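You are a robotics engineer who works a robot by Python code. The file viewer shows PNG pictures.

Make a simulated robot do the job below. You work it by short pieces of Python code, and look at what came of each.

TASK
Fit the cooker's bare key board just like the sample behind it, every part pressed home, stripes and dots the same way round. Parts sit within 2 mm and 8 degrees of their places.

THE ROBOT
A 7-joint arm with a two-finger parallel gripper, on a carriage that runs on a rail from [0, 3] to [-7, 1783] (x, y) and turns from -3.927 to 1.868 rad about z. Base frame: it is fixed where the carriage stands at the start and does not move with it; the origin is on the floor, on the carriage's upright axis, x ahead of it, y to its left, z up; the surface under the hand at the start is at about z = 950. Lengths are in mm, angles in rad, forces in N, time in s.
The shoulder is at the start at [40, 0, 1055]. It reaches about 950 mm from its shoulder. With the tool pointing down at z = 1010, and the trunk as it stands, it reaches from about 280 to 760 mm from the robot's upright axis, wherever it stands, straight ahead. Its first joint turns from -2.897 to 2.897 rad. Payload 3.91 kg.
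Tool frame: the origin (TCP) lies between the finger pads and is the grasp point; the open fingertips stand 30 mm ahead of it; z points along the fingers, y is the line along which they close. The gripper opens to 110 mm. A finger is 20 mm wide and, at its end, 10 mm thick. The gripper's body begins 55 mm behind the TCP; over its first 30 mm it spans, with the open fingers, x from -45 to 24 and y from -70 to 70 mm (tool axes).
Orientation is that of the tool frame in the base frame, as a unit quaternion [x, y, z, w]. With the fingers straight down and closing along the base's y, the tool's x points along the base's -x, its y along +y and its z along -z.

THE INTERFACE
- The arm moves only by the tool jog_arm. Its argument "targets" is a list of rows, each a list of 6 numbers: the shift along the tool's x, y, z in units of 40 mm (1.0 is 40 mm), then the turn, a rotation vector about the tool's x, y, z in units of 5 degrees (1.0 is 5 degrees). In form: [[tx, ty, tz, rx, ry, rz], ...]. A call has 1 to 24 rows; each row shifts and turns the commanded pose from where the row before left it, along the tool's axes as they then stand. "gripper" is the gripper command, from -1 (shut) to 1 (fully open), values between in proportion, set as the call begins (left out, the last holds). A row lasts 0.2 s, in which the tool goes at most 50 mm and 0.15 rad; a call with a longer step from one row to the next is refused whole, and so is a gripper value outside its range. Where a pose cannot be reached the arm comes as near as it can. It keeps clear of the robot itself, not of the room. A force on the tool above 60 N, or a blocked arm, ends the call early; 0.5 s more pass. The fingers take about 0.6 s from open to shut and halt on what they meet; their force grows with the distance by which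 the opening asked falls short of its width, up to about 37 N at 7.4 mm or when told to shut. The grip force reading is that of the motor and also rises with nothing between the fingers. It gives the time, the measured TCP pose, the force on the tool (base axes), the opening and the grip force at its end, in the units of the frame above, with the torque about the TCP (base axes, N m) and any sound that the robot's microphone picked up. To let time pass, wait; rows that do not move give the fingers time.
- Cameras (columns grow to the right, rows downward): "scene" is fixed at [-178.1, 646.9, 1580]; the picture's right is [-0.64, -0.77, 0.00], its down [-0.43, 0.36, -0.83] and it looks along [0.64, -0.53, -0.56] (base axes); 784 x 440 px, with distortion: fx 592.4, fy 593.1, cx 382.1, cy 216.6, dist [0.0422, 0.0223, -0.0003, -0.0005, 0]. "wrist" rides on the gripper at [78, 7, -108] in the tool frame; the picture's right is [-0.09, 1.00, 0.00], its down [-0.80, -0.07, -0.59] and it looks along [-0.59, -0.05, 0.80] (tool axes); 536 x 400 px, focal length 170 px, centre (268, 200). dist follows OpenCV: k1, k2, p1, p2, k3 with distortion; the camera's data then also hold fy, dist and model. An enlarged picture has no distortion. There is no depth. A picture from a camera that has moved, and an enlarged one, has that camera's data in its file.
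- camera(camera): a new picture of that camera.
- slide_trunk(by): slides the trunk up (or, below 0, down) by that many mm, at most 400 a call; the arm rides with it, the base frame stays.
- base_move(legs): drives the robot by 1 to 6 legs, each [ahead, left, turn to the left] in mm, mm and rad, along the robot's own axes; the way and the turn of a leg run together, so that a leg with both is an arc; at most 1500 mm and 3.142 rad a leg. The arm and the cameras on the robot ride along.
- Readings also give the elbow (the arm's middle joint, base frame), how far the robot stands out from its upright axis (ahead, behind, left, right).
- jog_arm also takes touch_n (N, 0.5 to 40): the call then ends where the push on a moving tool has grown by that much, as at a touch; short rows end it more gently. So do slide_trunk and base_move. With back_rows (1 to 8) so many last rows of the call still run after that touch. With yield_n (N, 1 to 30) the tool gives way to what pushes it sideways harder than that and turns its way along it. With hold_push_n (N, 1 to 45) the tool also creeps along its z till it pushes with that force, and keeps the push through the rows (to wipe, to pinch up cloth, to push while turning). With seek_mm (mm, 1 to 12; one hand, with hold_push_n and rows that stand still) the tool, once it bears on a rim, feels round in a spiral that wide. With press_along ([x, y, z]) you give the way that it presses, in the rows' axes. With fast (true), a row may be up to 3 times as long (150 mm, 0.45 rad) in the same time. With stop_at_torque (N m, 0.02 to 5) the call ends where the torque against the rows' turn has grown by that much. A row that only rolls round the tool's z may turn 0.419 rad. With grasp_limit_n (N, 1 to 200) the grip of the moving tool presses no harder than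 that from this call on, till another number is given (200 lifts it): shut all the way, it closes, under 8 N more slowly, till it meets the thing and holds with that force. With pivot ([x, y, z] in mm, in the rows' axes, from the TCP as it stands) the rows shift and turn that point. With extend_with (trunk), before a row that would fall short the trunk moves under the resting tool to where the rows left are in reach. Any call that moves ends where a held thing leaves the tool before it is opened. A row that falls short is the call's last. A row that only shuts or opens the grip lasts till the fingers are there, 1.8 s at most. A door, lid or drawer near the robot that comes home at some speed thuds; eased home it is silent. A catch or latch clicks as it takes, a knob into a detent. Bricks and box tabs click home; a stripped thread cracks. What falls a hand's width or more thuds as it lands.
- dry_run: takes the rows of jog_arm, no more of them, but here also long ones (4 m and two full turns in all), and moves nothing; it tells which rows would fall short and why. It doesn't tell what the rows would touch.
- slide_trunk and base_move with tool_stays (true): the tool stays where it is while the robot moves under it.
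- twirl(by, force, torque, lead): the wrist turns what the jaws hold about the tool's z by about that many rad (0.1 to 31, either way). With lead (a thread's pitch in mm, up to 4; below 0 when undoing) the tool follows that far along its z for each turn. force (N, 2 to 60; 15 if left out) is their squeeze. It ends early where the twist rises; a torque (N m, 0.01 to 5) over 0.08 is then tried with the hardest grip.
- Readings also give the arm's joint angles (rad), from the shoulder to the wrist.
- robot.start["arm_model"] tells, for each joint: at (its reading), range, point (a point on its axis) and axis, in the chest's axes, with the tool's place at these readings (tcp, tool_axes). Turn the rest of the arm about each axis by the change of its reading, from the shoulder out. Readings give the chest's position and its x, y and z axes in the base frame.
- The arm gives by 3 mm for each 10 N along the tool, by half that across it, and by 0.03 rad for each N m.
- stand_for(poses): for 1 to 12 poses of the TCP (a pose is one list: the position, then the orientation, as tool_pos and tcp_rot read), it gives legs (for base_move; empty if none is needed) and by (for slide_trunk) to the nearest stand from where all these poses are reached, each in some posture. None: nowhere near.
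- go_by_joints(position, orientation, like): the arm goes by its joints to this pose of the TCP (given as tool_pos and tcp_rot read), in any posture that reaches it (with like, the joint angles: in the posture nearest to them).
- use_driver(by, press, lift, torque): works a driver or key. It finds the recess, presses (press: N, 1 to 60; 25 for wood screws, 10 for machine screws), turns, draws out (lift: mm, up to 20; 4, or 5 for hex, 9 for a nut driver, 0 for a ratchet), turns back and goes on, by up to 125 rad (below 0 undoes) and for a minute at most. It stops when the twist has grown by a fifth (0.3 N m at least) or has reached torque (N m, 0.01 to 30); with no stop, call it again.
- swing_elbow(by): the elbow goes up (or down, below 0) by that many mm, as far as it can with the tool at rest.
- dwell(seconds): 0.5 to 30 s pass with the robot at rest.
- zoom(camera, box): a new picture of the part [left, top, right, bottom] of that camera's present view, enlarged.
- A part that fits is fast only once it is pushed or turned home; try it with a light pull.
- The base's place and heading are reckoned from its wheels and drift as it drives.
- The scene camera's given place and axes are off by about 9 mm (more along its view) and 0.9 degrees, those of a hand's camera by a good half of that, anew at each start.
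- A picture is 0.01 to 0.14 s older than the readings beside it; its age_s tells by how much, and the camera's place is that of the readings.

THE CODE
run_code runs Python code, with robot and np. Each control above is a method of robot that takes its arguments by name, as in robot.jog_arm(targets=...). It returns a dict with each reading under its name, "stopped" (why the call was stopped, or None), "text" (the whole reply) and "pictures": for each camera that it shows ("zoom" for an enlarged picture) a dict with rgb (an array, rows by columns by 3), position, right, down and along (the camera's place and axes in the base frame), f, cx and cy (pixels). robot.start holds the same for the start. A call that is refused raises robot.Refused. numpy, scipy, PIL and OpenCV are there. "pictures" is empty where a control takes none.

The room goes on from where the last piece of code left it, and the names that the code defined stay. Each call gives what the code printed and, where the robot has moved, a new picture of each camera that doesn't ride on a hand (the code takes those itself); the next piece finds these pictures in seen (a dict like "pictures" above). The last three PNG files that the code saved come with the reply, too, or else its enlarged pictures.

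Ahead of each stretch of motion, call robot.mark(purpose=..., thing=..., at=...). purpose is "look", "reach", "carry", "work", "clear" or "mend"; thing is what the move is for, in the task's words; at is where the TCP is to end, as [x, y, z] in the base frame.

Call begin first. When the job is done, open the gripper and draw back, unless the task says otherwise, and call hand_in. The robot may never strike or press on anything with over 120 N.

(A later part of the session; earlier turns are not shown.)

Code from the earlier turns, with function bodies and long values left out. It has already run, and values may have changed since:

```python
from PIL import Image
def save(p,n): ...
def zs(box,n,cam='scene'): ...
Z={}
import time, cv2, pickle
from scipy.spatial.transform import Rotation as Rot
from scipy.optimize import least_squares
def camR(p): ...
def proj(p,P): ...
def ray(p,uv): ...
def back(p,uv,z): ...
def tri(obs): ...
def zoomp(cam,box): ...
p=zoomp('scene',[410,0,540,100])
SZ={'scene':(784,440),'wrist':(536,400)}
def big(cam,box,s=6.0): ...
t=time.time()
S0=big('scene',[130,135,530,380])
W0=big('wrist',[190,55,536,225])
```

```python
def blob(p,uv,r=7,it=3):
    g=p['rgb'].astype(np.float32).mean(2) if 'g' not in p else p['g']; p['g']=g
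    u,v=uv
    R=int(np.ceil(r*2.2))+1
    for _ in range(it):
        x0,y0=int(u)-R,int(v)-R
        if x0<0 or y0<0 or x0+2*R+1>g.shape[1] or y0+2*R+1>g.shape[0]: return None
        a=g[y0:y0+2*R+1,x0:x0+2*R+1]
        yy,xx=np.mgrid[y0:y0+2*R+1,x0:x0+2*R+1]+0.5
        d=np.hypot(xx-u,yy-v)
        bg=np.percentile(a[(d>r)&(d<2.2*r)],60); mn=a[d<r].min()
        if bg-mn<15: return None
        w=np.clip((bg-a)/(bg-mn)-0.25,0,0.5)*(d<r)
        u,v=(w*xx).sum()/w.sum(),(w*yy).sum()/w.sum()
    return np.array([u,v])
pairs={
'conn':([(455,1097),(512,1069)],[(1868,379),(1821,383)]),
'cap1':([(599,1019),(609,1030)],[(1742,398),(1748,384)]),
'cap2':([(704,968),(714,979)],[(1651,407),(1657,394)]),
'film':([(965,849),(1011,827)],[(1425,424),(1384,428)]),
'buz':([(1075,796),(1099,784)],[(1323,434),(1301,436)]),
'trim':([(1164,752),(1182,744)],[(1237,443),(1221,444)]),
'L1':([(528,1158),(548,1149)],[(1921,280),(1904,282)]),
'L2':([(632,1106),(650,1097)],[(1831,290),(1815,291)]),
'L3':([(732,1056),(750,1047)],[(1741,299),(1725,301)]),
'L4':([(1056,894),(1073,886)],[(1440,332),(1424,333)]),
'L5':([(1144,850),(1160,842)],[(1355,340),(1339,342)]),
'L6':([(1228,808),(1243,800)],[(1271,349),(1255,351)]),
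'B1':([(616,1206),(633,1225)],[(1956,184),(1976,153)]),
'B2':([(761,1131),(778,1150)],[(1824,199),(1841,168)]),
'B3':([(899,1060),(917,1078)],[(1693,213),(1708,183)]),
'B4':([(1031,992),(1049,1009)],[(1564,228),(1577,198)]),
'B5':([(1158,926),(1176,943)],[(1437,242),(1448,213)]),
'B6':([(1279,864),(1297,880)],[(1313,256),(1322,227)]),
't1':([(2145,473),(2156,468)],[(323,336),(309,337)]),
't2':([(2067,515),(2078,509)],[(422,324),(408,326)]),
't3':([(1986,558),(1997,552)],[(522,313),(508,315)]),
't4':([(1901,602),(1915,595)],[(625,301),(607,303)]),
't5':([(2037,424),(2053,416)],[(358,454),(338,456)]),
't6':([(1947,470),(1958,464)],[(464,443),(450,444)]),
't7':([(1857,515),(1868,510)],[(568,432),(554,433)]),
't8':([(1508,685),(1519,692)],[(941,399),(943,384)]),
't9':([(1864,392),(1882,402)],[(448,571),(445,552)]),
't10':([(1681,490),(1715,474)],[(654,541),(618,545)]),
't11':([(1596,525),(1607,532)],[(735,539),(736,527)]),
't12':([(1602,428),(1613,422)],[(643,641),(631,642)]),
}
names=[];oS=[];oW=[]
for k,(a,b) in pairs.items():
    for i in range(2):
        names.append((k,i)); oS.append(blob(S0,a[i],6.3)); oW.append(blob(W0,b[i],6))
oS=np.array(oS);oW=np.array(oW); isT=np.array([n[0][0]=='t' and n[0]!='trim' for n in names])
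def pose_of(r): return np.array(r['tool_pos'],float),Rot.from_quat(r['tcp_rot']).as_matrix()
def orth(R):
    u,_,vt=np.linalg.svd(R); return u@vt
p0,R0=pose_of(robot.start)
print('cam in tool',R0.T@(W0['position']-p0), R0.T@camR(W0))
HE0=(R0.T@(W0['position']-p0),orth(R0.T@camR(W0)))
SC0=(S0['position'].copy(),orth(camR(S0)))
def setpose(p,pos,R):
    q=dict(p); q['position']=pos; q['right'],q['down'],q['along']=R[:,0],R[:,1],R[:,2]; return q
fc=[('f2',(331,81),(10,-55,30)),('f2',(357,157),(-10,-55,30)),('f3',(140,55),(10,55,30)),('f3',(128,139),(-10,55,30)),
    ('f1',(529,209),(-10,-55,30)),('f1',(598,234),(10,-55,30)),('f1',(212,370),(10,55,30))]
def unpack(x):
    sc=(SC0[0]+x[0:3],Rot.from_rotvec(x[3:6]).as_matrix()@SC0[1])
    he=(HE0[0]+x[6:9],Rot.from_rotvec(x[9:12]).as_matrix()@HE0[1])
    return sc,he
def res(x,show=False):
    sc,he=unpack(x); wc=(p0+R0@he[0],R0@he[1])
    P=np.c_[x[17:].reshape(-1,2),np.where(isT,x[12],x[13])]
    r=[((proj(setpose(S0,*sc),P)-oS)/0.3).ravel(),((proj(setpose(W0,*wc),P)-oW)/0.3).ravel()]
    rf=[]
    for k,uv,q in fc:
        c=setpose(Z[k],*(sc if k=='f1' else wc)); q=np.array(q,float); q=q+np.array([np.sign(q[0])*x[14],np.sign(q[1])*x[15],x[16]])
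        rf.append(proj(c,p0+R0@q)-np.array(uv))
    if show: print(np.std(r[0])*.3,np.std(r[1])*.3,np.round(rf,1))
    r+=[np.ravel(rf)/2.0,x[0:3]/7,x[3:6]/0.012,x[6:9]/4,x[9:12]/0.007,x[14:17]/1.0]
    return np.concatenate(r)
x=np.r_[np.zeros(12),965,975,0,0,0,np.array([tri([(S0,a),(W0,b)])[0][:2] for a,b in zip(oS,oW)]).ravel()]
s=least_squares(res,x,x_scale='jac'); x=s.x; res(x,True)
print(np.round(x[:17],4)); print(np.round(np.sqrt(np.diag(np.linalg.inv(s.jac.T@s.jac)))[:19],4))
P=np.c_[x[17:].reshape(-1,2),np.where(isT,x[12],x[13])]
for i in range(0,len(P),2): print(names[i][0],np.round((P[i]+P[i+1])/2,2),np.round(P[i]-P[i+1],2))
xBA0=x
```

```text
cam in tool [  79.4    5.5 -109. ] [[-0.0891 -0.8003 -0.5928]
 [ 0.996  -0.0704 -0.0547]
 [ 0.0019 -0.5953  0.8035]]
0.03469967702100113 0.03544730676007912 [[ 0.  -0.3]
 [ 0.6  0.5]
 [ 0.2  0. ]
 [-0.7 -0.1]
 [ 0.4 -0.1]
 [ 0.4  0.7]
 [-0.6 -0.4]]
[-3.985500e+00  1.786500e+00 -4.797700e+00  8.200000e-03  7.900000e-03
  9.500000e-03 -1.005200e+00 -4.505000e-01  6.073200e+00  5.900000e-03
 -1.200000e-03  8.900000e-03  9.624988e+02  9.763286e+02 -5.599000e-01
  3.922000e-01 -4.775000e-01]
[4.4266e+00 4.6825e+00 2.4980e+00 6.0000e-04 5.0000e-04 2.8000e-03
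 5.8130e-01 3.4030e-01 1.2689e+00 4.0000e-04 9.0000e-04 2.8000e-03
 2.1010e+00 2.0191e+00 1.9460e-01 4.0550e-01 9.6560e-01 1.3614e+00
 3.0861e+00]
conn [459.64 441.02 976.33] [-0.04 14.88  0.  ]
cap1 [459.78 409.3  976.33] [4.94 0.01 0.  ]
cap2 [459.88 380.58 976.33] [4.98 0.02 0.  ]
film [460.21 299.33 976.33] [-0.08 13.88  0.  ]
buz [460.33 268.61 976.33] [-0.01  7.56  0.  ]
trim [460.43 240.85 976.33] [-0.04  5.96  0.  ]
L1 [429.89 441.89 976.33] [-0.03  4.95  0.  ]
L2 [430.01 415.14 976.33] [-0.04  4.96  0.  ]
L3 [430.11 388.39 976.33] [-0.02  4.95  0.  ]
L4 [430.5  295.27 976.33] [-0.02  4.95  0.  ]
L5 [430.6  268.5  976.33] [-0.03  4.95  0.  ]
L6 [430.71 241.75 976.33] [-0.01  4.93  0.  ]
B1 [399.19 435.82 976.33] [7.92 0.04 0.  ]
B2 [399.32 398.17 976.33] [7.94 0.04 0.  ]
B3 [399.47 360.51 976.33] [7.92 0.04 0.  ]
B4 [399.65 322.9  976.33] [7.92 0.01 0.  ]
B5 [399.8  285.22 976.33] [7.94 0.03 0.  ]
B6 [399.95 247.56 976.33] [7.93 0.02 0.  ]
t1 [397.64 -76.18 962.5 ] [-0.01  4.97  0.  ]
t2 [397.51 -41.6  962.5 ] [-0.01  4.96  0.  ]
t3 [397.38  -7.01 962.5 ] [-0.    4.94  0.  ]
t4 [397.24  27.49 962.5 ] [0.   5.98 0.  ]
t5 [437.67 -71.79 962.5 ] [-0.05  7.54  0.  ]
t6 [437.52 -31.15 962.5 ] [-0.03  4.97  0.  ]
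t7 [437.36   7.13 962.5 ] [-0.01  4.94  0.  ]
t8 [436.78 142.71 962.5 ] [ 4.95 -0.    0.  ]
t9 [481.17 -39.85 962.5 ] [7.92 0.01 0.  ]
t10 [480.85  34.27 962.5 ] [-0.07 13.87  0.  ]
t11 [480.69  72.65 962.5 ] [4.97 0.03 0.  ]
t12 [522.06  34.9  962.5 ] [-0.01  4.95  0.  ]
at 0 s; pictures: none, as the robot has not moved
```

```python
pitch={'conn':15,'cap1':5,'cap2':5,'film':14,'buz':7.6,'trim':6,**{'L%d'%i:5 for i in range(1,7)},**{'B%d'%i:8 for i in range(1,7)},'t1':5,'t2':5,'t3':5,'t4':6,'t5':7.6,'t6':5,'t7':5,'t8':5,'t9':8,'t10':14,'t11':5,'t12':5}
pv=np.array([pitch[names[i][0]] for i in range(0,len(names),2)])
def res2(x):
    P=x[17:].reshape(-1,2); d=np.linalg.norm(P[0::2]-P[1::2],axis=1)
    return np.r_[res(x),(d-pv)/0.05]
s=least_squares(res2,x,x_scale='jac'); x=s.x; res(x,True); print(np.round(x[:17],4))
SC,HE=unpack(x); zT,zB=x[12],x[13]
P=np.c_[x[17:].reshape(-1,2),np.where(isT,x[12],x[13])]
HOLE={names[i][0]:P[i:i+2].copy() for i in range(0,len(P),2)}
for k,h in HOLE.items(): print(k,np.round(h.mean(0),2),np.round(h[0]-h[1],2))
Sc=setpose(S0,*SC); Wc=setpose(W0,p0+R0@HE[0],R0@HE[1])
def T(a,b,n=''):
    X,e=tri([(Sc,a),(Wc,b)]); print(n,np.round(X,1),round(e[0],2)); return X
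T((1218,568),(973,646),'tray screw');T((1562,831),(1067,193),'tray screw');T((2250,461),(228,292),'tray screw');T((1890,260),(316,705),'tray screw')
T((1233,710),(1103,492),'holder screw');T((1457,890),(1187,175),'holder screw');T((1102,605),(1061,651),'sample screw');T((218,1005),(1755,589),'sample screw')
T((1955,322),(354,580),'yellow btn top');T((1792,400),(538,563),'green btn top');T((1768,522),(673,428),'white btn top');T((1822,606),(727,294),'blue btn');T((1727,655),(839,281),'white btn')
T((941,545),(1176,715),'s red btn top');T((310,817),(1680,673),'s green btn top');T((768,490),(1181,833),'s buzzer');T((498,602),(1380,819),'s IC dot');T((1281,322),(737,851),'IC dot')
T((404,605),(1472,825),'s cap top');T((305,645),(1544,820),'s cap top');T((673,616),(1336,750),'s disp dot');T((556,665),(1427,742),'s disp dot')
T((1865,729),(801,135),'disp dot');T((1944,671),(684,168),'disp dot')
T((178,447),(1686,942),'sign corner');T((1406,868),(1256,183),'board corner');T((1196,698),(1166,491),'board corner');T((381,1089),(1871,424),'board corner')
T((1244,743),(1203,413),'clamp');T((1334,813),(1241,285),'clamp');T((1372,792),(1192,286),'clamp')
```

```text
0.03769530281858673 0.03748593972053752 [[ 0.1 -0.4]
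 [ 0.8  0.4]
 [ 0.2  0.1]
 [-0.7 -0.2]
 [ 0.5 -0.1]
 [ 0.4  0.6]
 [-0.4 -0.5]]
[-8.522200e+00  6.663900e+00 -2.276000e+00  8.200000e-03  7.900000e-03
  9.600000e-03 -4.467000e-01 -4.407000e-01  5.239100e+00  5.900000e-03
 -1.200000e-03  8.800000e-03  9.604063e+02  9.743414e+02 -4.976000e-01
  7.726000e-01 -3.739000e-01]
conn [459.95 444.45 974.34] [-0.04 15.    0.  ]
cap1 [460.09 412.5  974.34] [5.   0.02 0.  ]
cap2 [460.19 383.56 974.34] [5.   0.02 0.  ]
film [460.53 301.7  974.34] [-0.08 14.    0.  ]
buz [460.66 270.75 974.34] [-0.01  7.6   0.  ]
trim [460.76 242.78 974.34] [-0.04  6.    0.  ]
L1 [429.97 445.32 974.34] [-0.03  5.    0.  ]
L2 [430.09 418.37 974.34] [-0.04  5.    0.  ]
L3 [430.19 391.42 974.34] [-0.02  5.    0.  ]
L4 [430.6  297.6  974.34] [-0.02  5.    0.  ]
L5 [430.7  270.63 974.34] [-0.03  5.    0.  ]
L6 [430.81 243.68 974.34] [-0.01  4.99  0.  ]
B1 [399.04 439.21 974.34] [7.99 0.04 0.  ]
B2 [399.18 401.27 974.34] [8.   0.04 0.  ]
B3 [399.33 363.33 974.34] [8.   0.04 0.  ]
B4 [399.51 325.44 974.34] [8.   0.02 0.  ]
B5 [399.67 287.47 974.34] [8.   0.03 0.  ]
B6 [399.83 249.54 974.34] [8.   0.02 0.  ]
t1 [397.53 -76.61 960.41] [-0.01  5.    0.  ]
t2 [397.39 -41.78 960.41] [-0.01  5.    0.  ]
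t3 [397.25  -6.93 960.41] [-0.  5.  0.]
t4 [397.11  27.82 960.41] [0. 6. 0.]
t5 [437.86 -72.19 960.41] [-0.05  7.6   0.  ]
t6 [437.7  -31.24 960.41] [-0.03  5.    0.  ]
t7 [437.54   7.31 960.41] [-0.02  5.    0.  ]
t8 [436.94 143.9  960.41] [ 5.   -0.01  0.  ]
t9 [481.68 -40.   960.41] [8.   0.01 0.  ]
t10 [481.35  34.67 960.41] [-0.08 14.    0.  ]
t11 [481.19  73.33 960.41] [5.   0.03 0.  ]
t12 [522.87  35.31 960.41] [-0.02  5.    0.  ]
tray screw [537.9 174.  960.3] 0.03
tray screw [380.1 173.5 960.5] 0.2
tray screw [ 381.3 -103.9  960.7] 0.2
tray screw [ 539.1 -103.4  960.6] 0.07
holder screw [478.8 210.7 960.6] 0.28
holder screw [378.9 210.4 960.8] 0.23
sample screw [543.8 211.  960.4] 0.2
sample screw [542.5 478.7 960.8] 0.38
yellow btn top [480.9 -75.2 974.6] 0.69
green btn top [481.   -4.1 974.2] 0.51
white btn top [437.   46.4 974.2] 0.65
blue btn [396.7  63.  974.2] 0.44
white btn [396.6  99.3 974.2] 0.57
s red btn top [564.1 249.4 987.2] 1.11
s green btn top [563.2 439.3 987.4] 1.01
s buzzer [625.6 271.4 984.1] 0.22
s IC dot [627.2 356.9 982.3] 0.15
IC dot [631.7  81.7 964.6] 0.15
s cap top [624.2 384.  995.4] 0.3
s cap top [624.2 412.7 995.5] 0.21
s disp dot [588.5 322.7 983.4] 0.16
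s disp dot [588.2 358.5 983.6] 0.33
disp dot [356.   85.1 965.7] 0.09
disp dot [361.1  49.3 965.4] 0.21
sign corner [ 643.1  426.9 1055.2] 0.99
board corner [381.8 224.7 974.1] 0.22
board corner [475.4 225.3 974.4] 0.18
board corner [475.5 464.  973.1] 0.29
clamp [448.4 228.4 976.7] 0.19
clamp [409.3 227.7 976.9] 0.25
clamp [409.4 213.7 975.8] 1.09
at 0 s; pictures: none, as the robot has not moved
```

```python
from PIL import ImageDraw
def crop(p,uv,r,k):
    x0,y0=int(round(uv[0]))-r,int(round(uv[1]))-r
    M=np.array([[k,0,-k*x0+0.5*k-0.5],[0,k,-k*y0+0.5*k-0.5]],float)
    q={a:b for a,b in p.items() if a not in('g','gf')}; q['rgb']=cv2.warpAffine(p['rgb'],M,(int(2*r*k),int(2*r*k)),flags=cv2.INTER_CUBIC)
    q['f']=p['f']*k; q['cx']=(p['cx']-x0)*k; q['cy']=(p['cy']-y0)*k
    return q
def sheet(ims,n,cols):
    h=max(i.shape[0] for i in ims); w=max(i.shape[1] for i in ims); rows=(len(ims)+cols-1)//cols
    S=np.zeros((rows*h,cols*w,3),np.uint8)
    for j,i in enumerate(ims): S[(j//cols)*h:(j//cols)*h+i.shape[0],(j%cols)*w:(j%cols)*w+i.shape[1]]=i
    Image.fromarray(S).save(n)
loose={'redA':((1751,82),(257,936)),'redB':((2146,352),(203,498)),'yelA':((1507,350),(619,761)),'yelB':((1328,722),(1057,447)),'grnA':((1406,424),(736,725)),'grnB':((1415,795),(1088,327)),
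'capA':((1052,359),(857,896)),'capB':((1675,866),(1027,98)),'trim':((1527,202),(486,893)),'rbtn':((1939,195),(221,760)),'buz':((2334,418),(111,312))}
CR={}
for k,(a,b) in loose.items(): CR[k]=(crop(Sc,a,50,4),crop(Wc,b,50,4))
ks=list(loose)
sheet([CR[k][0]['rgb'] for k in ks[:3]]+[CR[k][1]['rgb'] for k in ks[:3]],'a.png',3)
sheet([CR[k][0]['rgb'] for k in ks[3:6]]+[CR[k][1]['rgb'] for k in ks[3:6]],'b.png',3)
sheet([CR[k][0]['rgb'] for k in ks[6:]]+[CR[k][1]['rgb'] for k in ks[6:]],'c.png',5)
```

```text
at 0 s; pictures: a.png, b.png, c.png
```

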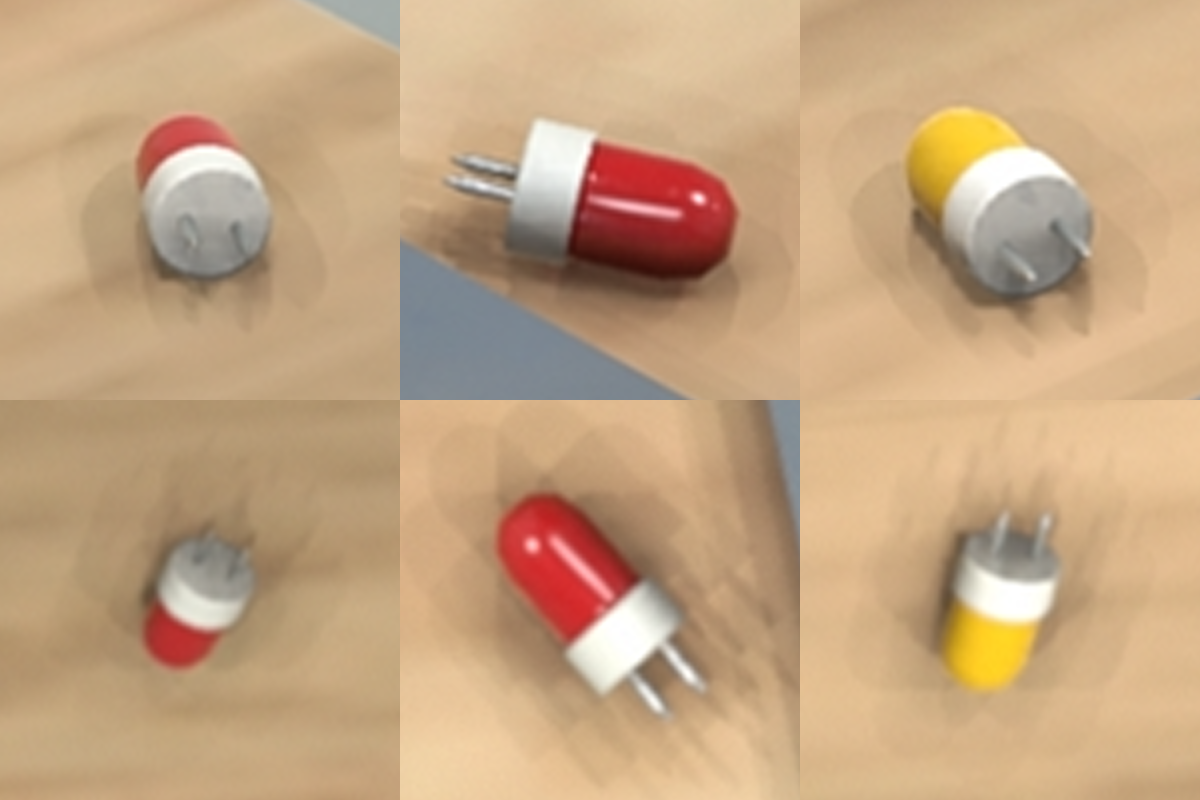

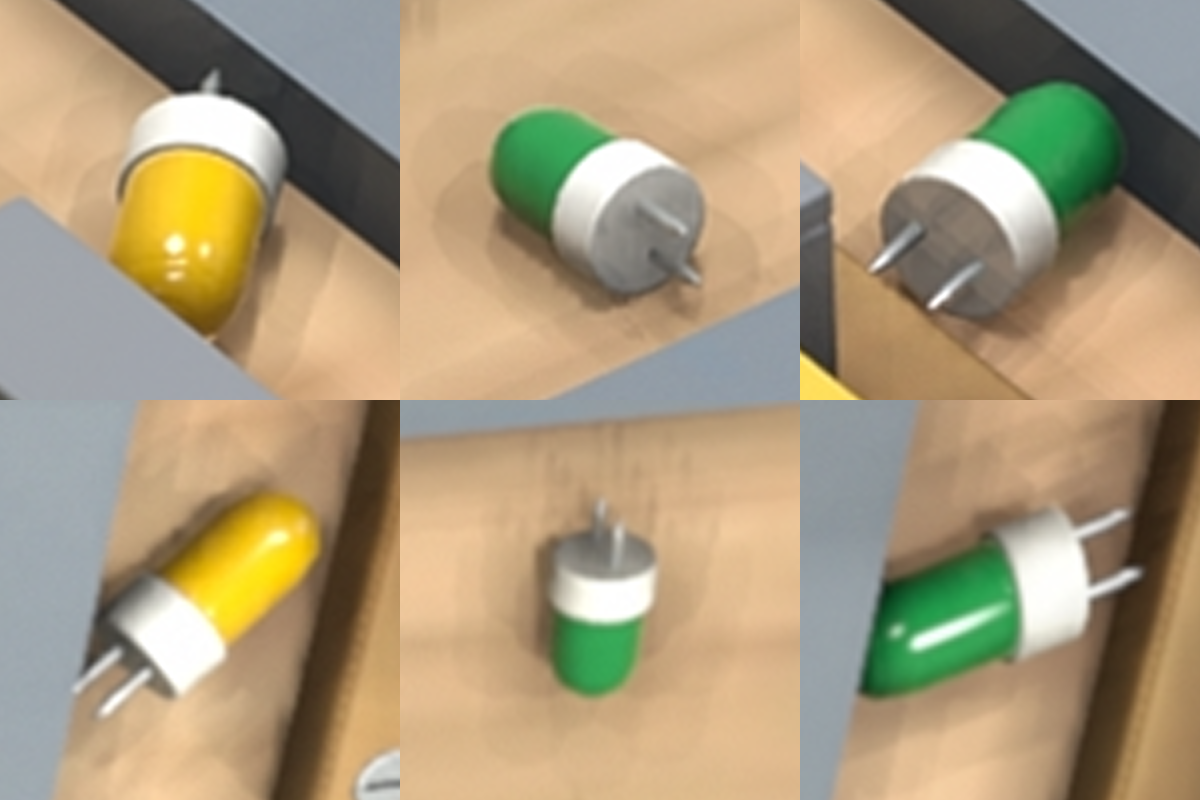

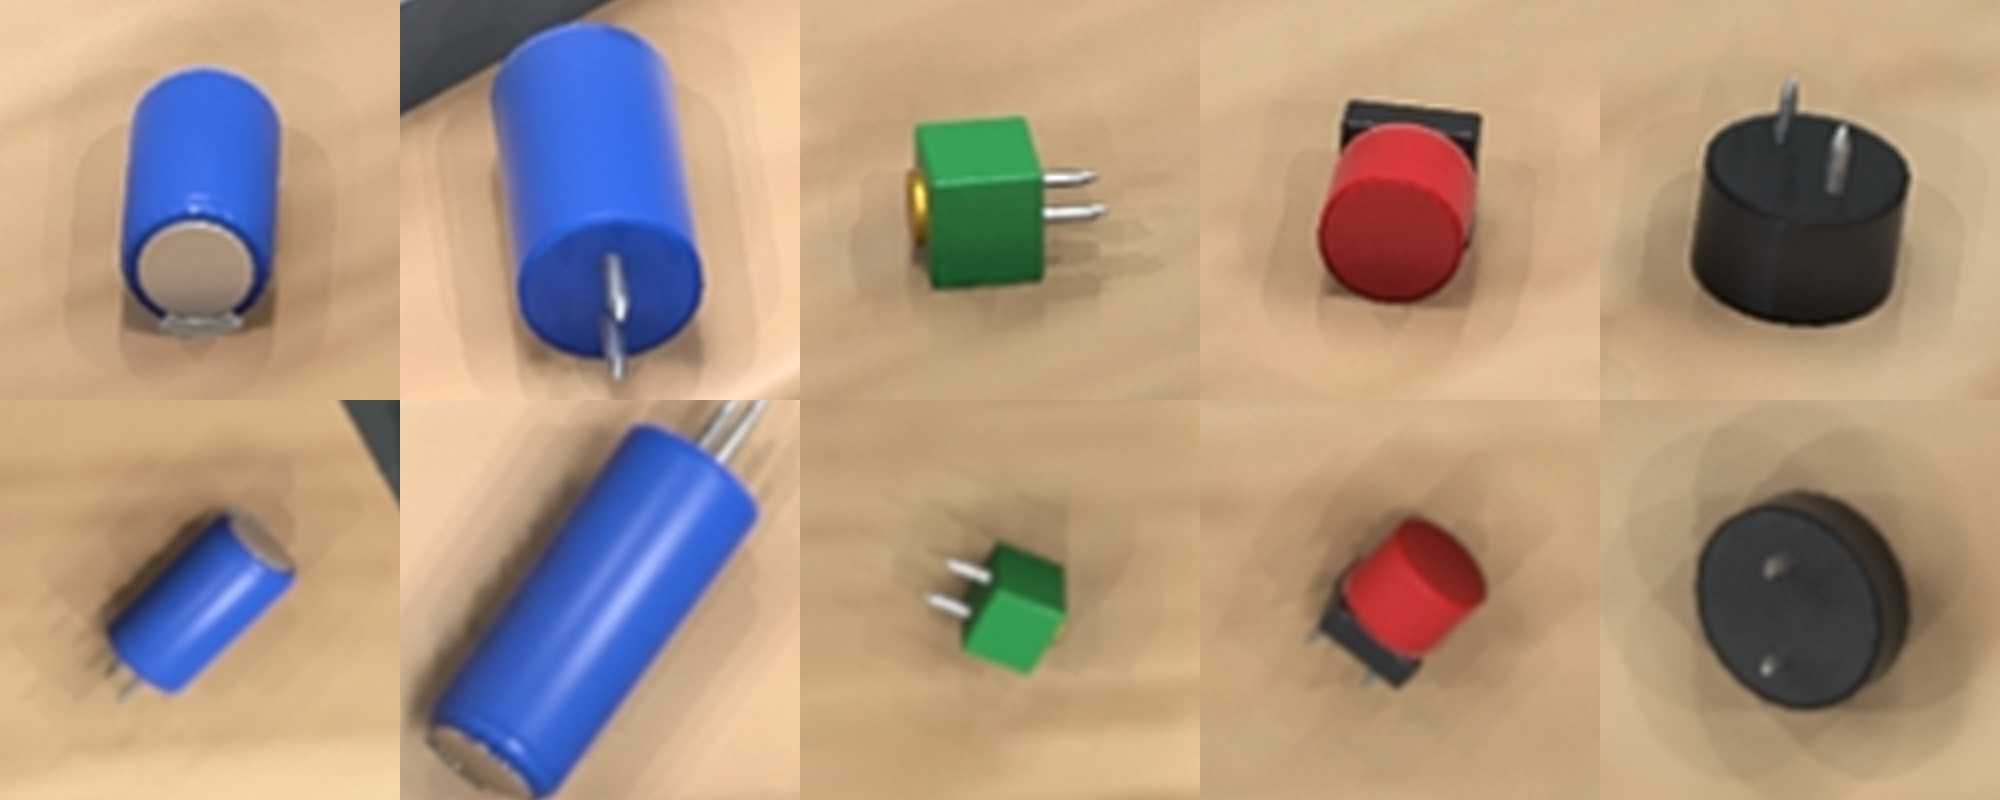

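```python
def TC(k,a,b,n=''):
    a=np.array(a)%400;b=np.array(b)%400
    X,e=tri([(CR[k][0],a),(CR[k][1],b)]); print(k,n,np.round(X,1),round(e[0],2)); return X
TC('redA',(195,252),(250,548),'tip');TC('redA',(251,260),(213,528),'tip')
TC('redB',(450,157),(668,718),'tip');TC('redB',(444,179),(706,692),'tip');TC('redB',(517,193),(663,643),'root');TC('redB',(738,215),(520,502),'top')
TC('yelA',(1035,282),(1049,513),'tip');TC('yelA',(1090,258),(1007,510),'tip');TC('yelA',(1006,245),(1039,557),'root');TC('yelA',(1056,223),(997,555),'root')
TC('grnA',(689,234),(620,524),'tip');TC('grnA',(702,285),(601,498),'tip');TC('grnA',(641,206),(617,565),'root');TC('grnA',(654,255),(599,542),'root')
TC('grnB',(869,272),(1141,572),'tip');TC('grnB',(928,309),(1129,511),'tip')
TC('yelB',(216,67),(73,693),'tip')
TC('trim',(1098,176),(923,595),'tip');TC('trim',(1110,210),(944,560),'tip')
TC('trim',(917,125),(1030,675),'c');TC('trim',(1025,117),(961,647),'c');TC('trim',(932,180),(1064,617),'c');TC('trim',(1042,175),(999,591),'c')
TC('buz',(1793,75),(1767,668),'tip');TC('buz',(1843,123),(1771,568),'tip');TC('buz',(1807,168),(1790,605),'c')
TC('capA',(196,270),(261,541),'top');TC('rbtn',(1391,238),(1446,557),'top')
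TC('rbtn',(1349,100),(1401,688),'c');TC('rbtn',(1481,115),(1320,628),'c')
sm={'conn':(200,735),'cap1':(310,678),'cap2':(411,638),'trim':(853,468),'buz':(770,503),'film':(675,537),'L1':(242,788),'B1':(314,838)}
sheet([crop(Sc,uv,60,4)['rgb'] for uv in sm.values()],'a.png',4)
sheet([crop(Sc,(1616,733),60,5)['rgb'],crop(Wc,(964,267),60,5)['rgb'],crop(Wc,(1597,797),60,5)['rgb'],crop(Sc,(1107,456),60,5)['rgb'],crop(Sc,(1310,350),60,5)['rgb'],crop(Sc,(1935,718),100,3)['rgb']],'b.png',3)
```

```text
redA tip [ 661.  -151.1  956.8] 0.06
redA tip [ 658.2 -155.6  955.6] 0.08
redB tip [ 461.2 -127.3  956.4] 0.33
redB tip [ 458.5 -122.9  957.4] 0.06
redB root [ 453.4 -126.1  957.3] 0.12
redB top [ 438.9 -136.2  958.2] 0.18
yelA tip [571.3  33.  956.1] 0.12
yelA tip [570.   28.3 957.1] 0.05
yelA root [576.5  31.8 956.7] 0.16
yelA root [575.6  27.1 957.2] 0.01
grnA tip [557.3  80.  959.1] 0.29
grnA tip [556.8  79.  954.1] 0.14
grnA root [562.8  80.2 958.9] 0.0
grnA root [562.5  79.2 954. ] 0.03
grnB tip [420.2 203.6 957.2] 0.02
grnB tip [415.6 202.  956. ] 0.15
yelB tip [469.7 181.7 958.4] 1.58
trim tip [651.  -48.8 955.9] 0.11
trim tip [645.6 -45.6 956. ] 0.08
trim c [660.6 -36.3 961.3] 0.07
trim c [655.5 -44.4 961.3] 0.22
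trim c [652.1 -31.2 961.2] 0.29
trim c [646.9 -39.  961.4] 0.04
buz tip [ 387.3 -148.2  966.9] 0.01
buz tip [ 379.9 -145.4  967.2] 0.01
buz c [ 383.5 -146.8  960.6] 0.08
capA top [662.5 151.  956.6] 0.23
rbtn top [ 558.9 -145.6  957.8] 0.18
rbtn c [ 572.2 -153.   963.1] 0.06
rbtn c [ 563.6 -160.4  962.8] 0.12
at 0 s; pictures: a.png, b.png
```

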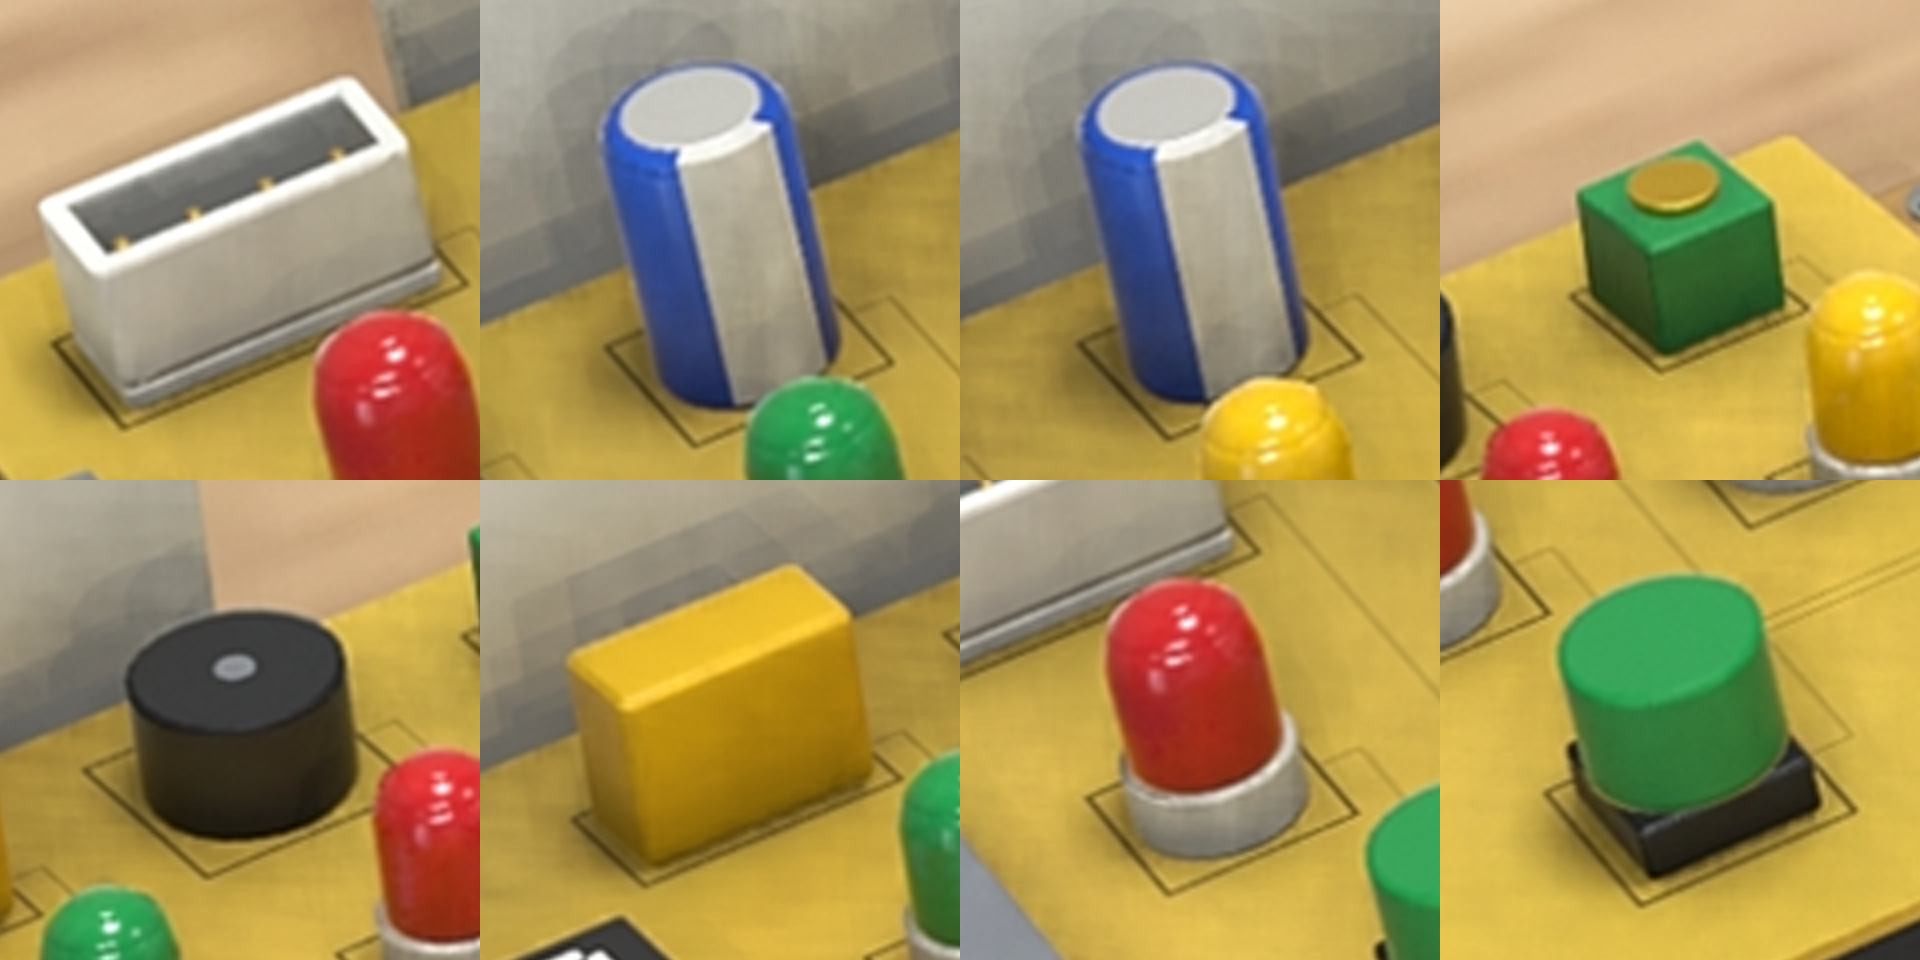

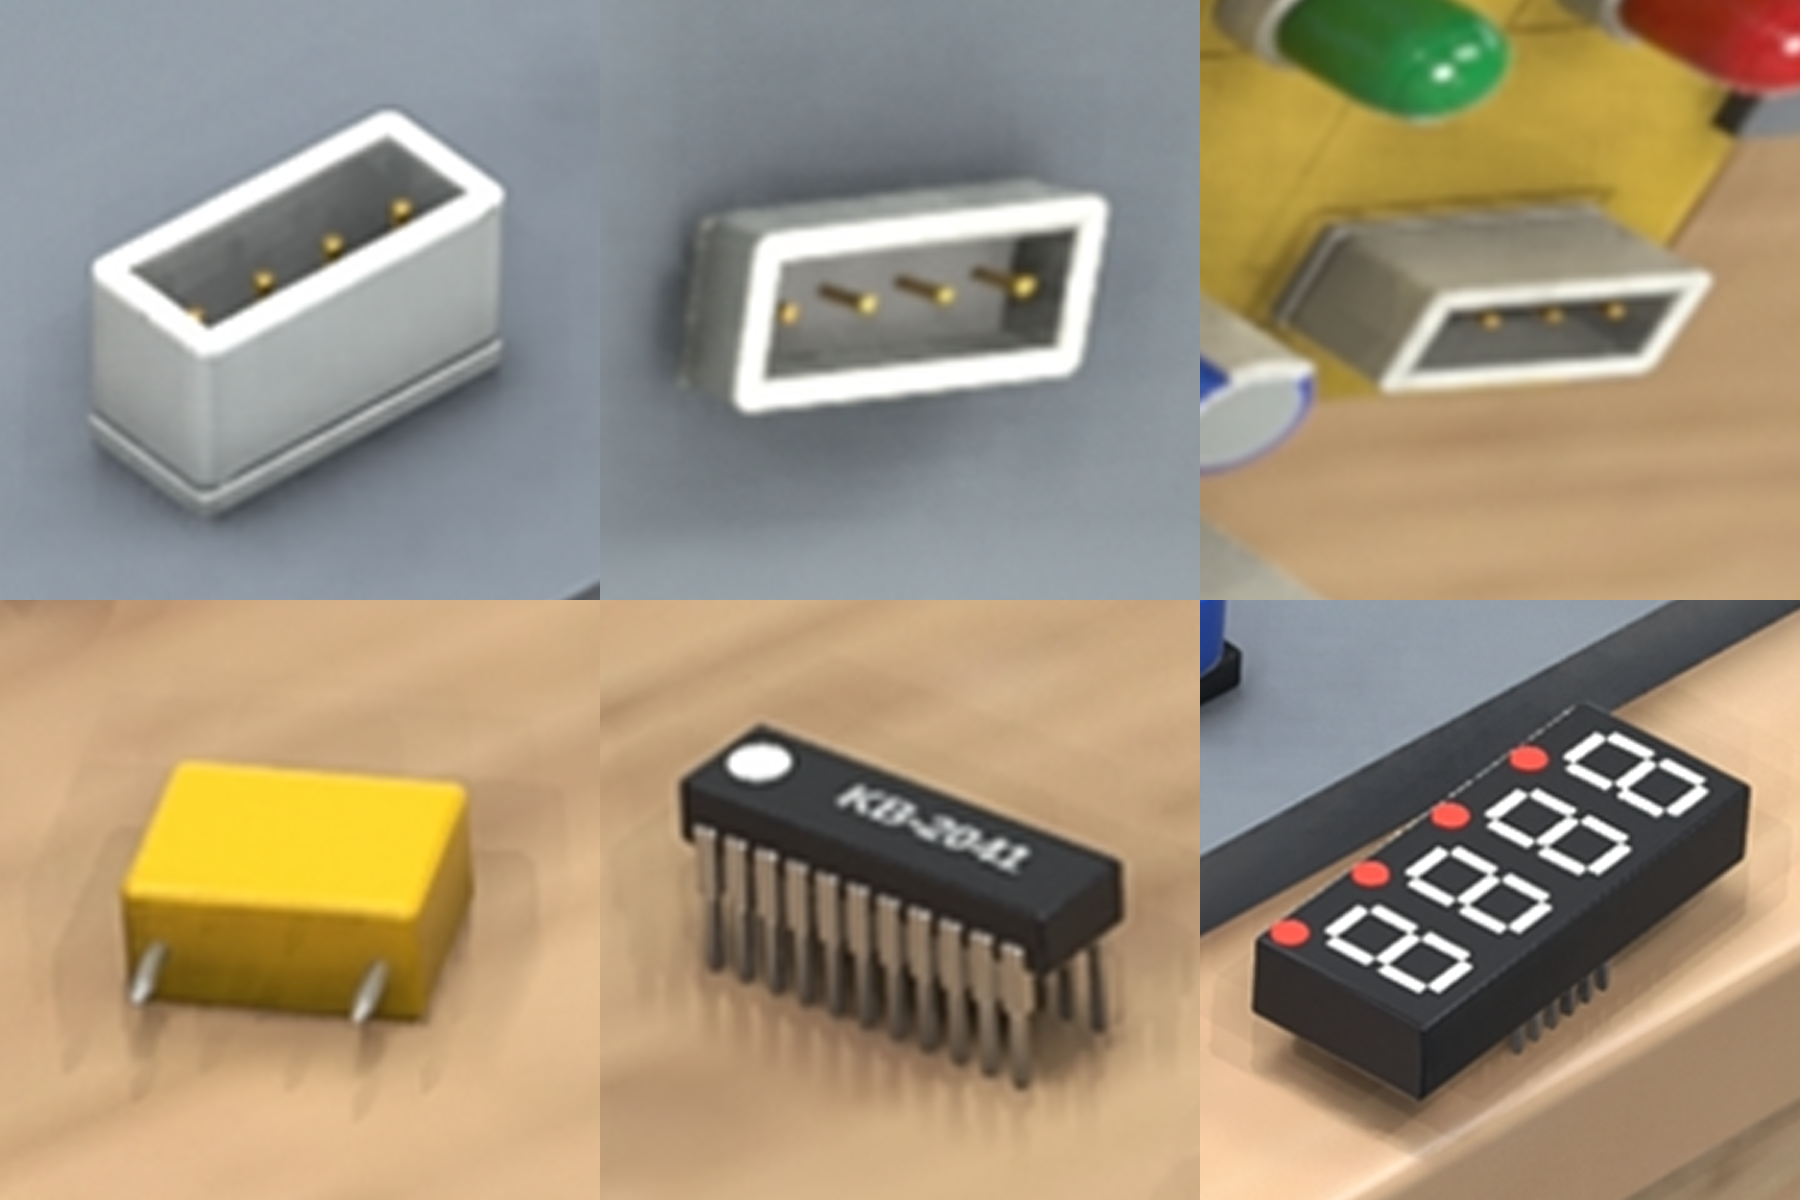

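```python
from scipy.ndimage import map_coordinates, gaussian_filter
def prims(kind,d):
    L=lambda ax,pt:[('lead',(s*pt/2*(ax==0),s*pt/2*(ax==1)),0.55,-4.5,0) for s in(-1,1)]
    if kind=='led': return [('cyl',(0,0),d[0],0,d[1]),('lead',(0,0),d[2],d[1],d[3]),('dome',(0,0),d[2],d[3])]+L(1,5)
    if kind=='btn': return [('box',d[0],d[0],0,d[1]),('cyl',(0,0),d[2],d[1],d[3])]+L(0,8)
    if kind=='cap': return [('cyl',(0,0),d[0],0,d[1]),('disc',(0,0),d[2],d[3])]+L(0,5)
    if kind=='buz': return [('cyl',(0,0),d[0],0,d[1])]+L(1,7.6)
    if kind=='trim': return [('box',d[0],d[1],0,d[2])]+L(1,6)
    if kind=='film': return [('box',d[0],d[1],0,d[2])]+L(1,14)
    if kind=='conn': return [('box',d[0],d[1],0,d[2]),('rect',d[3],d[4],d[2])]+L(1,15)
    if kind=='ic': return [('box',d[0],d[1],d[2],d[3])]
    if kind=='disp': return [('box',d[0],d[1],d[2],d[3])]
DIM={'led':[5.2,4.5,4.5,13],'btn':[6,3.5,5.7,13],'cap':[5.6,20,4.3,21],'buz':[7.5,9.5],'trim':[4.8,5,9.5],'film':[4,9.2,14],'conn':[4,10,11,2.8,8.8],'ic':[4,14,3,8],'disp':[9,24,0,9]}
def samples(pr,c,n=1):
    # c camera centre in part frame -> points, tangents
    Ps=[];Ts=[];ids=[]
    def seg(a,b,m,i):
        a=np.array(a,float);b=np.array(b,float);t=np.linspace(0.12,0.88,m)[:,None]
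        Ps.append(a+(b-a)*t);Ts.append(np.tile((b-a)/np.linalg.norm(b-a),(m,1)));ids.extend([i]*m)
    def circ(o,r,z,m,i):
        a=np.arange(m)*2*np.pi/m
        Ps.append(np.c_[o[0]+r*np.cos(a),o[1]+r*np.sin(a),np.full(m,z)]);Ts.append(np.c_[-np.sin(a),np.cos(a),0*a]);ids.extend([i]*m)
    for i,q in enumerate(pr):
        if q[0] in('cyl','lead'):
            _,o,r,z0,z1=q
            if q[0]=='cyl': circ(o,r,z0,40,i);circ(o,r,z1,40,i)
            v=c[:2]-o;D=np.linalg.norm(v);a0=np.arctan2(v[1],v[0]);da=np.arccos(min(1,r/D))
            for s in(-1,1):
                xy=np.array(o)+r*np.array([np.cos(a0+s*da),np.sin(a0+s*da)]);seg([*xy,z0],[*xy,z1],8 if r>1 else 5,i)
        elif q[0]=='disc': circ(q[1],q[2],q[3],30,i)
        elif q[0]=='dome':
            _,o,r,z=q;C=np.array([*o,z]);v=c-C;v/=np.linalg.norm(v);e1=np.cross(v,[0,0,1.]);e1/=np.linalg.norm(e1);e2=np.cross(e1,v)
            a=np.linspace(0.1,np.pi-0.1,14)[:,None];Ps.append(C+r*(np.cos(a)*e1+np.sin(a)*e2));Ts.append(-np.sin(a)*e1+np.cos(a)*e2);ids.extend([i]*14)
        elif q[0] in('box','rect'):
            hx,hy=q[1],q[2];cs=[(-hx,-hy),(hx,-hy),(hx,hy),(-hx,hy)]
            for j in range(4):
                for z in q[3:]: seg([*cs[j],z],[*cs[(j+1)%4],z],10,i)
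                if q[0]=='box': seg([*cs[j],q[3]],[*cs[j],q[4]],6,i)
    return np.vstack(Ps),np.vstack(Ts),np.array(ids)
def inside(pr,X,e=0.04):
    m=np.zeros(X.shape[:-1],bool)
    for q in pr:
        if q[0] in('cyl','lead'): m|=(np.hypot(X[...,0]-q[1][0],X[...,1]-q[1][1])<q[2]-e)&(X[...,2]>q[3]+e)&(X[...,2]<q[4]-e)
        elif q[0]=='dome': m|=np.linalg.norm(X-np.array([*q[1],q[3]]),axis=-1)<q[2]-e
        elif q[0]=='box': m|=(abs(X[...,0])<q[1]-e)&(abs(X[...,1])<q[2]-e)&(X[...,2]>q[3]+e)&(X[...,2]<q[4]-e)
    return m
def visible(pr,pose,cam,occ=None):
    t,R=pose;c=R.T@(cam['position']-t);Pp,Tp,ids=samples(pr,c)
    d=c-Pp;d/=np.linalg.norm(d,axis=1,keepdims=True);st=np.r_[0.05,0.12,np.arange(0.25,50,0.35)]
    X=Pp[:,None]+d[:,None]*st[None,:,None];v=~inside(pr,X).any(1)
    if occ is not None: v&=~occ(X@R.T+t).any(1)
    return v
def gf(cam):
    if 'gf' not in cam: cam['gf']=gaussian_filter(cam['rgb'].astype(np.float32),(0.8,0.8,0))
    return cam['gf']
def edgefit(make,x0,cams,occ=None,rng=(1.5,1.0,0.6,0.45,0.45),prior=None,thr=5):
    x=np.array(x0,float);occs=occ if isinstance(occ,list) else [occ]*len(cams)
    for rg in rng:
        pr,pose=make(x);M=[]
        for cam,oc in zip(cams,occs):
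            t,R=pose;v=visible(pr,pose,cam,oc);Pp,Tp,ids=samples(pr,R.T@(cam['position']-t))
            Pw=Pp@R.T+t;uv=proj(cam,Pw);tv=proj(cam,Pw+0.1*Tp@R.T)-uv;ln=np.linalg.norm(tv,axis=1);tv/=ln[:,None]+1e-9;nv=np.c_[-tv[:,1],tv[:,0]]
            pxmm=cam['f']/((t-cam['position'])@cam['along']);v&=ln>0.02*pxmm
            ss=np.arange(-rg*pxmm-1,rg*pxmm+1.01,0.25);S=uv[:,None]+ss[None,:,None]*nv[:,None];g=gf(cam)
            v&=(uv[:,0]>5)&(uv[:,1]>5)&(uv[:,0]<g.shape[1]-5)&(uv[:,1]<g.shape[0]-5)
            I=np.stack([map_coordinates(g[...,ch],[S[...,1]-0.5,S[...,0]-0.5],order=1,mode='nearest') for ch in range(3)],-1)
            G=np.linalg.norm(I[:,4:]-I[:,:-4],axis=-1);s2=ss[2:-2]
            pk=np.zeros_like(G);pk[:,1:-1]=G[:,1:-1]*((G[:,1:-1]>=G[:,:-2])&(G[:,1:-1]>=G[:,2:]))
            j=(pk*np.exp(-0.5*(s2/(rg*pxmm))**2)).argmax(1);ii=np.arange(len(j));gm=pk[ii,j];v&=gm>thr
            jj=np.clip(j[:,None]+np.arange(-3,4),0,len(s2)-1);ww=np.clip(G[ii[:,None],jj]-0.7*gm[:,None],0,None)+1e-9;off=(ww*s2[jj]).sum(1)/ww.sum(1)
            M.append((cam,v,uv+off[:,None]*nv,nv,pxmm,np.clip(gm/20,0.3,1)))
        def f(x):
            pr,(t,R)=make(x);r=[]
            for cam,v,m,nv,pxmm,w in M:
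                Pp,_,_=samples(pr,R.T@(cam['position']-t));r.append((((proj(cam,Pp@R.T+t)-m)*nv).sum(1)*w/pxmm)[v]/0.1)
            if prior is not None: r.append(prior(x))
            return np.concatenate(r)
        s=least_squares(f,x,loss='soft_l1' if rg>0.7 else 'cauchy',f_scale=1.0,x_scale='jac',max_nfev=30);x=s.x
    return x,(float(np.median(abs(s.fun))*0.1),[int(m[1].sum()) for m in M])
def overlay(cam,pr,pose,occ=None,half=16,size=400,extra=None):
    t,R=pose;ctr=t+R@np.array([0,0,5.]);pxmm=cam['f']/((ctr-cam['position'])@cam['along']);r=int(half*pxmm)
    q=crop(cam,proj(cam,ctr),r,size/(2*r));v=visible(pr,pose,cam,occ);Pp,_,_=samples(pr,R.T@(cam['position']-t))
    im=q['rgb'].copy()
    for u in proj(q,Pp[v]@R.T+t): cv2.circle(im,(int((u[0]-.5)*16),int((u[1]-.5)*16)),16,(255,0,255),-1,cv2.LINE_AA,4)
    if extra is not None:
        for u in proj(q,extra): cv2.drawMarker(im,(int(u[0]),int(u[1])),(0,255,255),cv2.MARKER_CROSS,8,1)
    return im
Rz=lambda a:Rot.from_euler('z',a).as_matrix()
Ry=lambda a:Rot.from_euler('y',a).as_matrix()
Rx=lambda a:Rot.from_euler('x',a).as_matrix()
ang=np.arctan2(*(HOLE['B1'].mean(0)-HOLE['B6'].mean(0))[[1,0]])-np.pi/2;print('board yaw',np.degrees(ang))
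sh=np.array([164.9,0.2,0])
ims=[]
for kind,c in [('led',HOLE['L2'].mean(0)),('btn',HOLE['B2'].mean(0)),('cap',HOLE['cap2'].mean(0)),('buz',HOLE['buz'].mean(0)),('trim',HOLE['trim'].mean(0)),('film',HOLE['film'].mean(0)),('conn',HOLE['conn'].mean(0)),('ic',np.array([460.4,344.5,zB])),('disp',np.array([430.4,344.5,zB]))]:
    d0=np.array(DIM[kind],float)
    mk=lambda x:(prims(kind,x[2:]),(np.array([x[0],x[1],zB]),Rz(ang)))
    oc=lambda X:X[...,2]<zB-0.05
    cams=[Sc,Wc] if kind!='trim' else [Sc]
    x,e=edgefit(mk,np.r_[(c+sh)[:2],d0],cams,oc,prior=lambda x:(x[2:]-d0)/1.0)
    print(kind,np.round(x[:2]-c[:2],2),np.round(x[2:],2),e); DIM[kind]=list(x[2:])
    ims.append([overlay(cc,*mk(x),oc,half=18 if kind!='disp' else 30,size=380) for cc in (Sc,Wc)])
sheet([i[0] for i in ims[:5]]+[i[1] for i in ims[:5]],'a.png',5);sheet([i[0] for i in ims[5:]]+[i[1] for i in ims[5:]],'b.png',4)
```

```text
board yaw 0.238514178213972
led [164.75   0.72] [ 5.56  5.71  4.76 12.6 ] (0.05902171932662653, [93, 87])
btn [164.78   0.74] [ 5.67  4.66  6.46 13.82] (0.10392501467961673, [122, 120])
cap [164.68   0.69] [ 5.91 20.26  4.62 21.11] (0.09608610823479725, [103, 93])
buz [164.77   0.67] [7.73 9.85] (0.08989886869579845, [77, 76])
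trim [165.15   0.46] [5.41 5.24 9.4 ] (0.04404560524492806, [77])
film [164.61   0.72] [ 4.48  9.36 14.47] (0.11527297951235288, [78, 68])
conn [164.72   0.68] [ 3.29 11.08 11.9   3.28  9.41] (0.055003466465116335, [115, 97])
ic [1.6537e+02 9.0000e-02] [ 3.26 14.01  3.47  7.76] (0.06203284051858907, [64, 59])
disp [165.22   0.73] [ 9.19 24.83  0.39  8.43] (0.06600153672597298, [69, 63])
at 0 s; pictures: a.png, b.png
```

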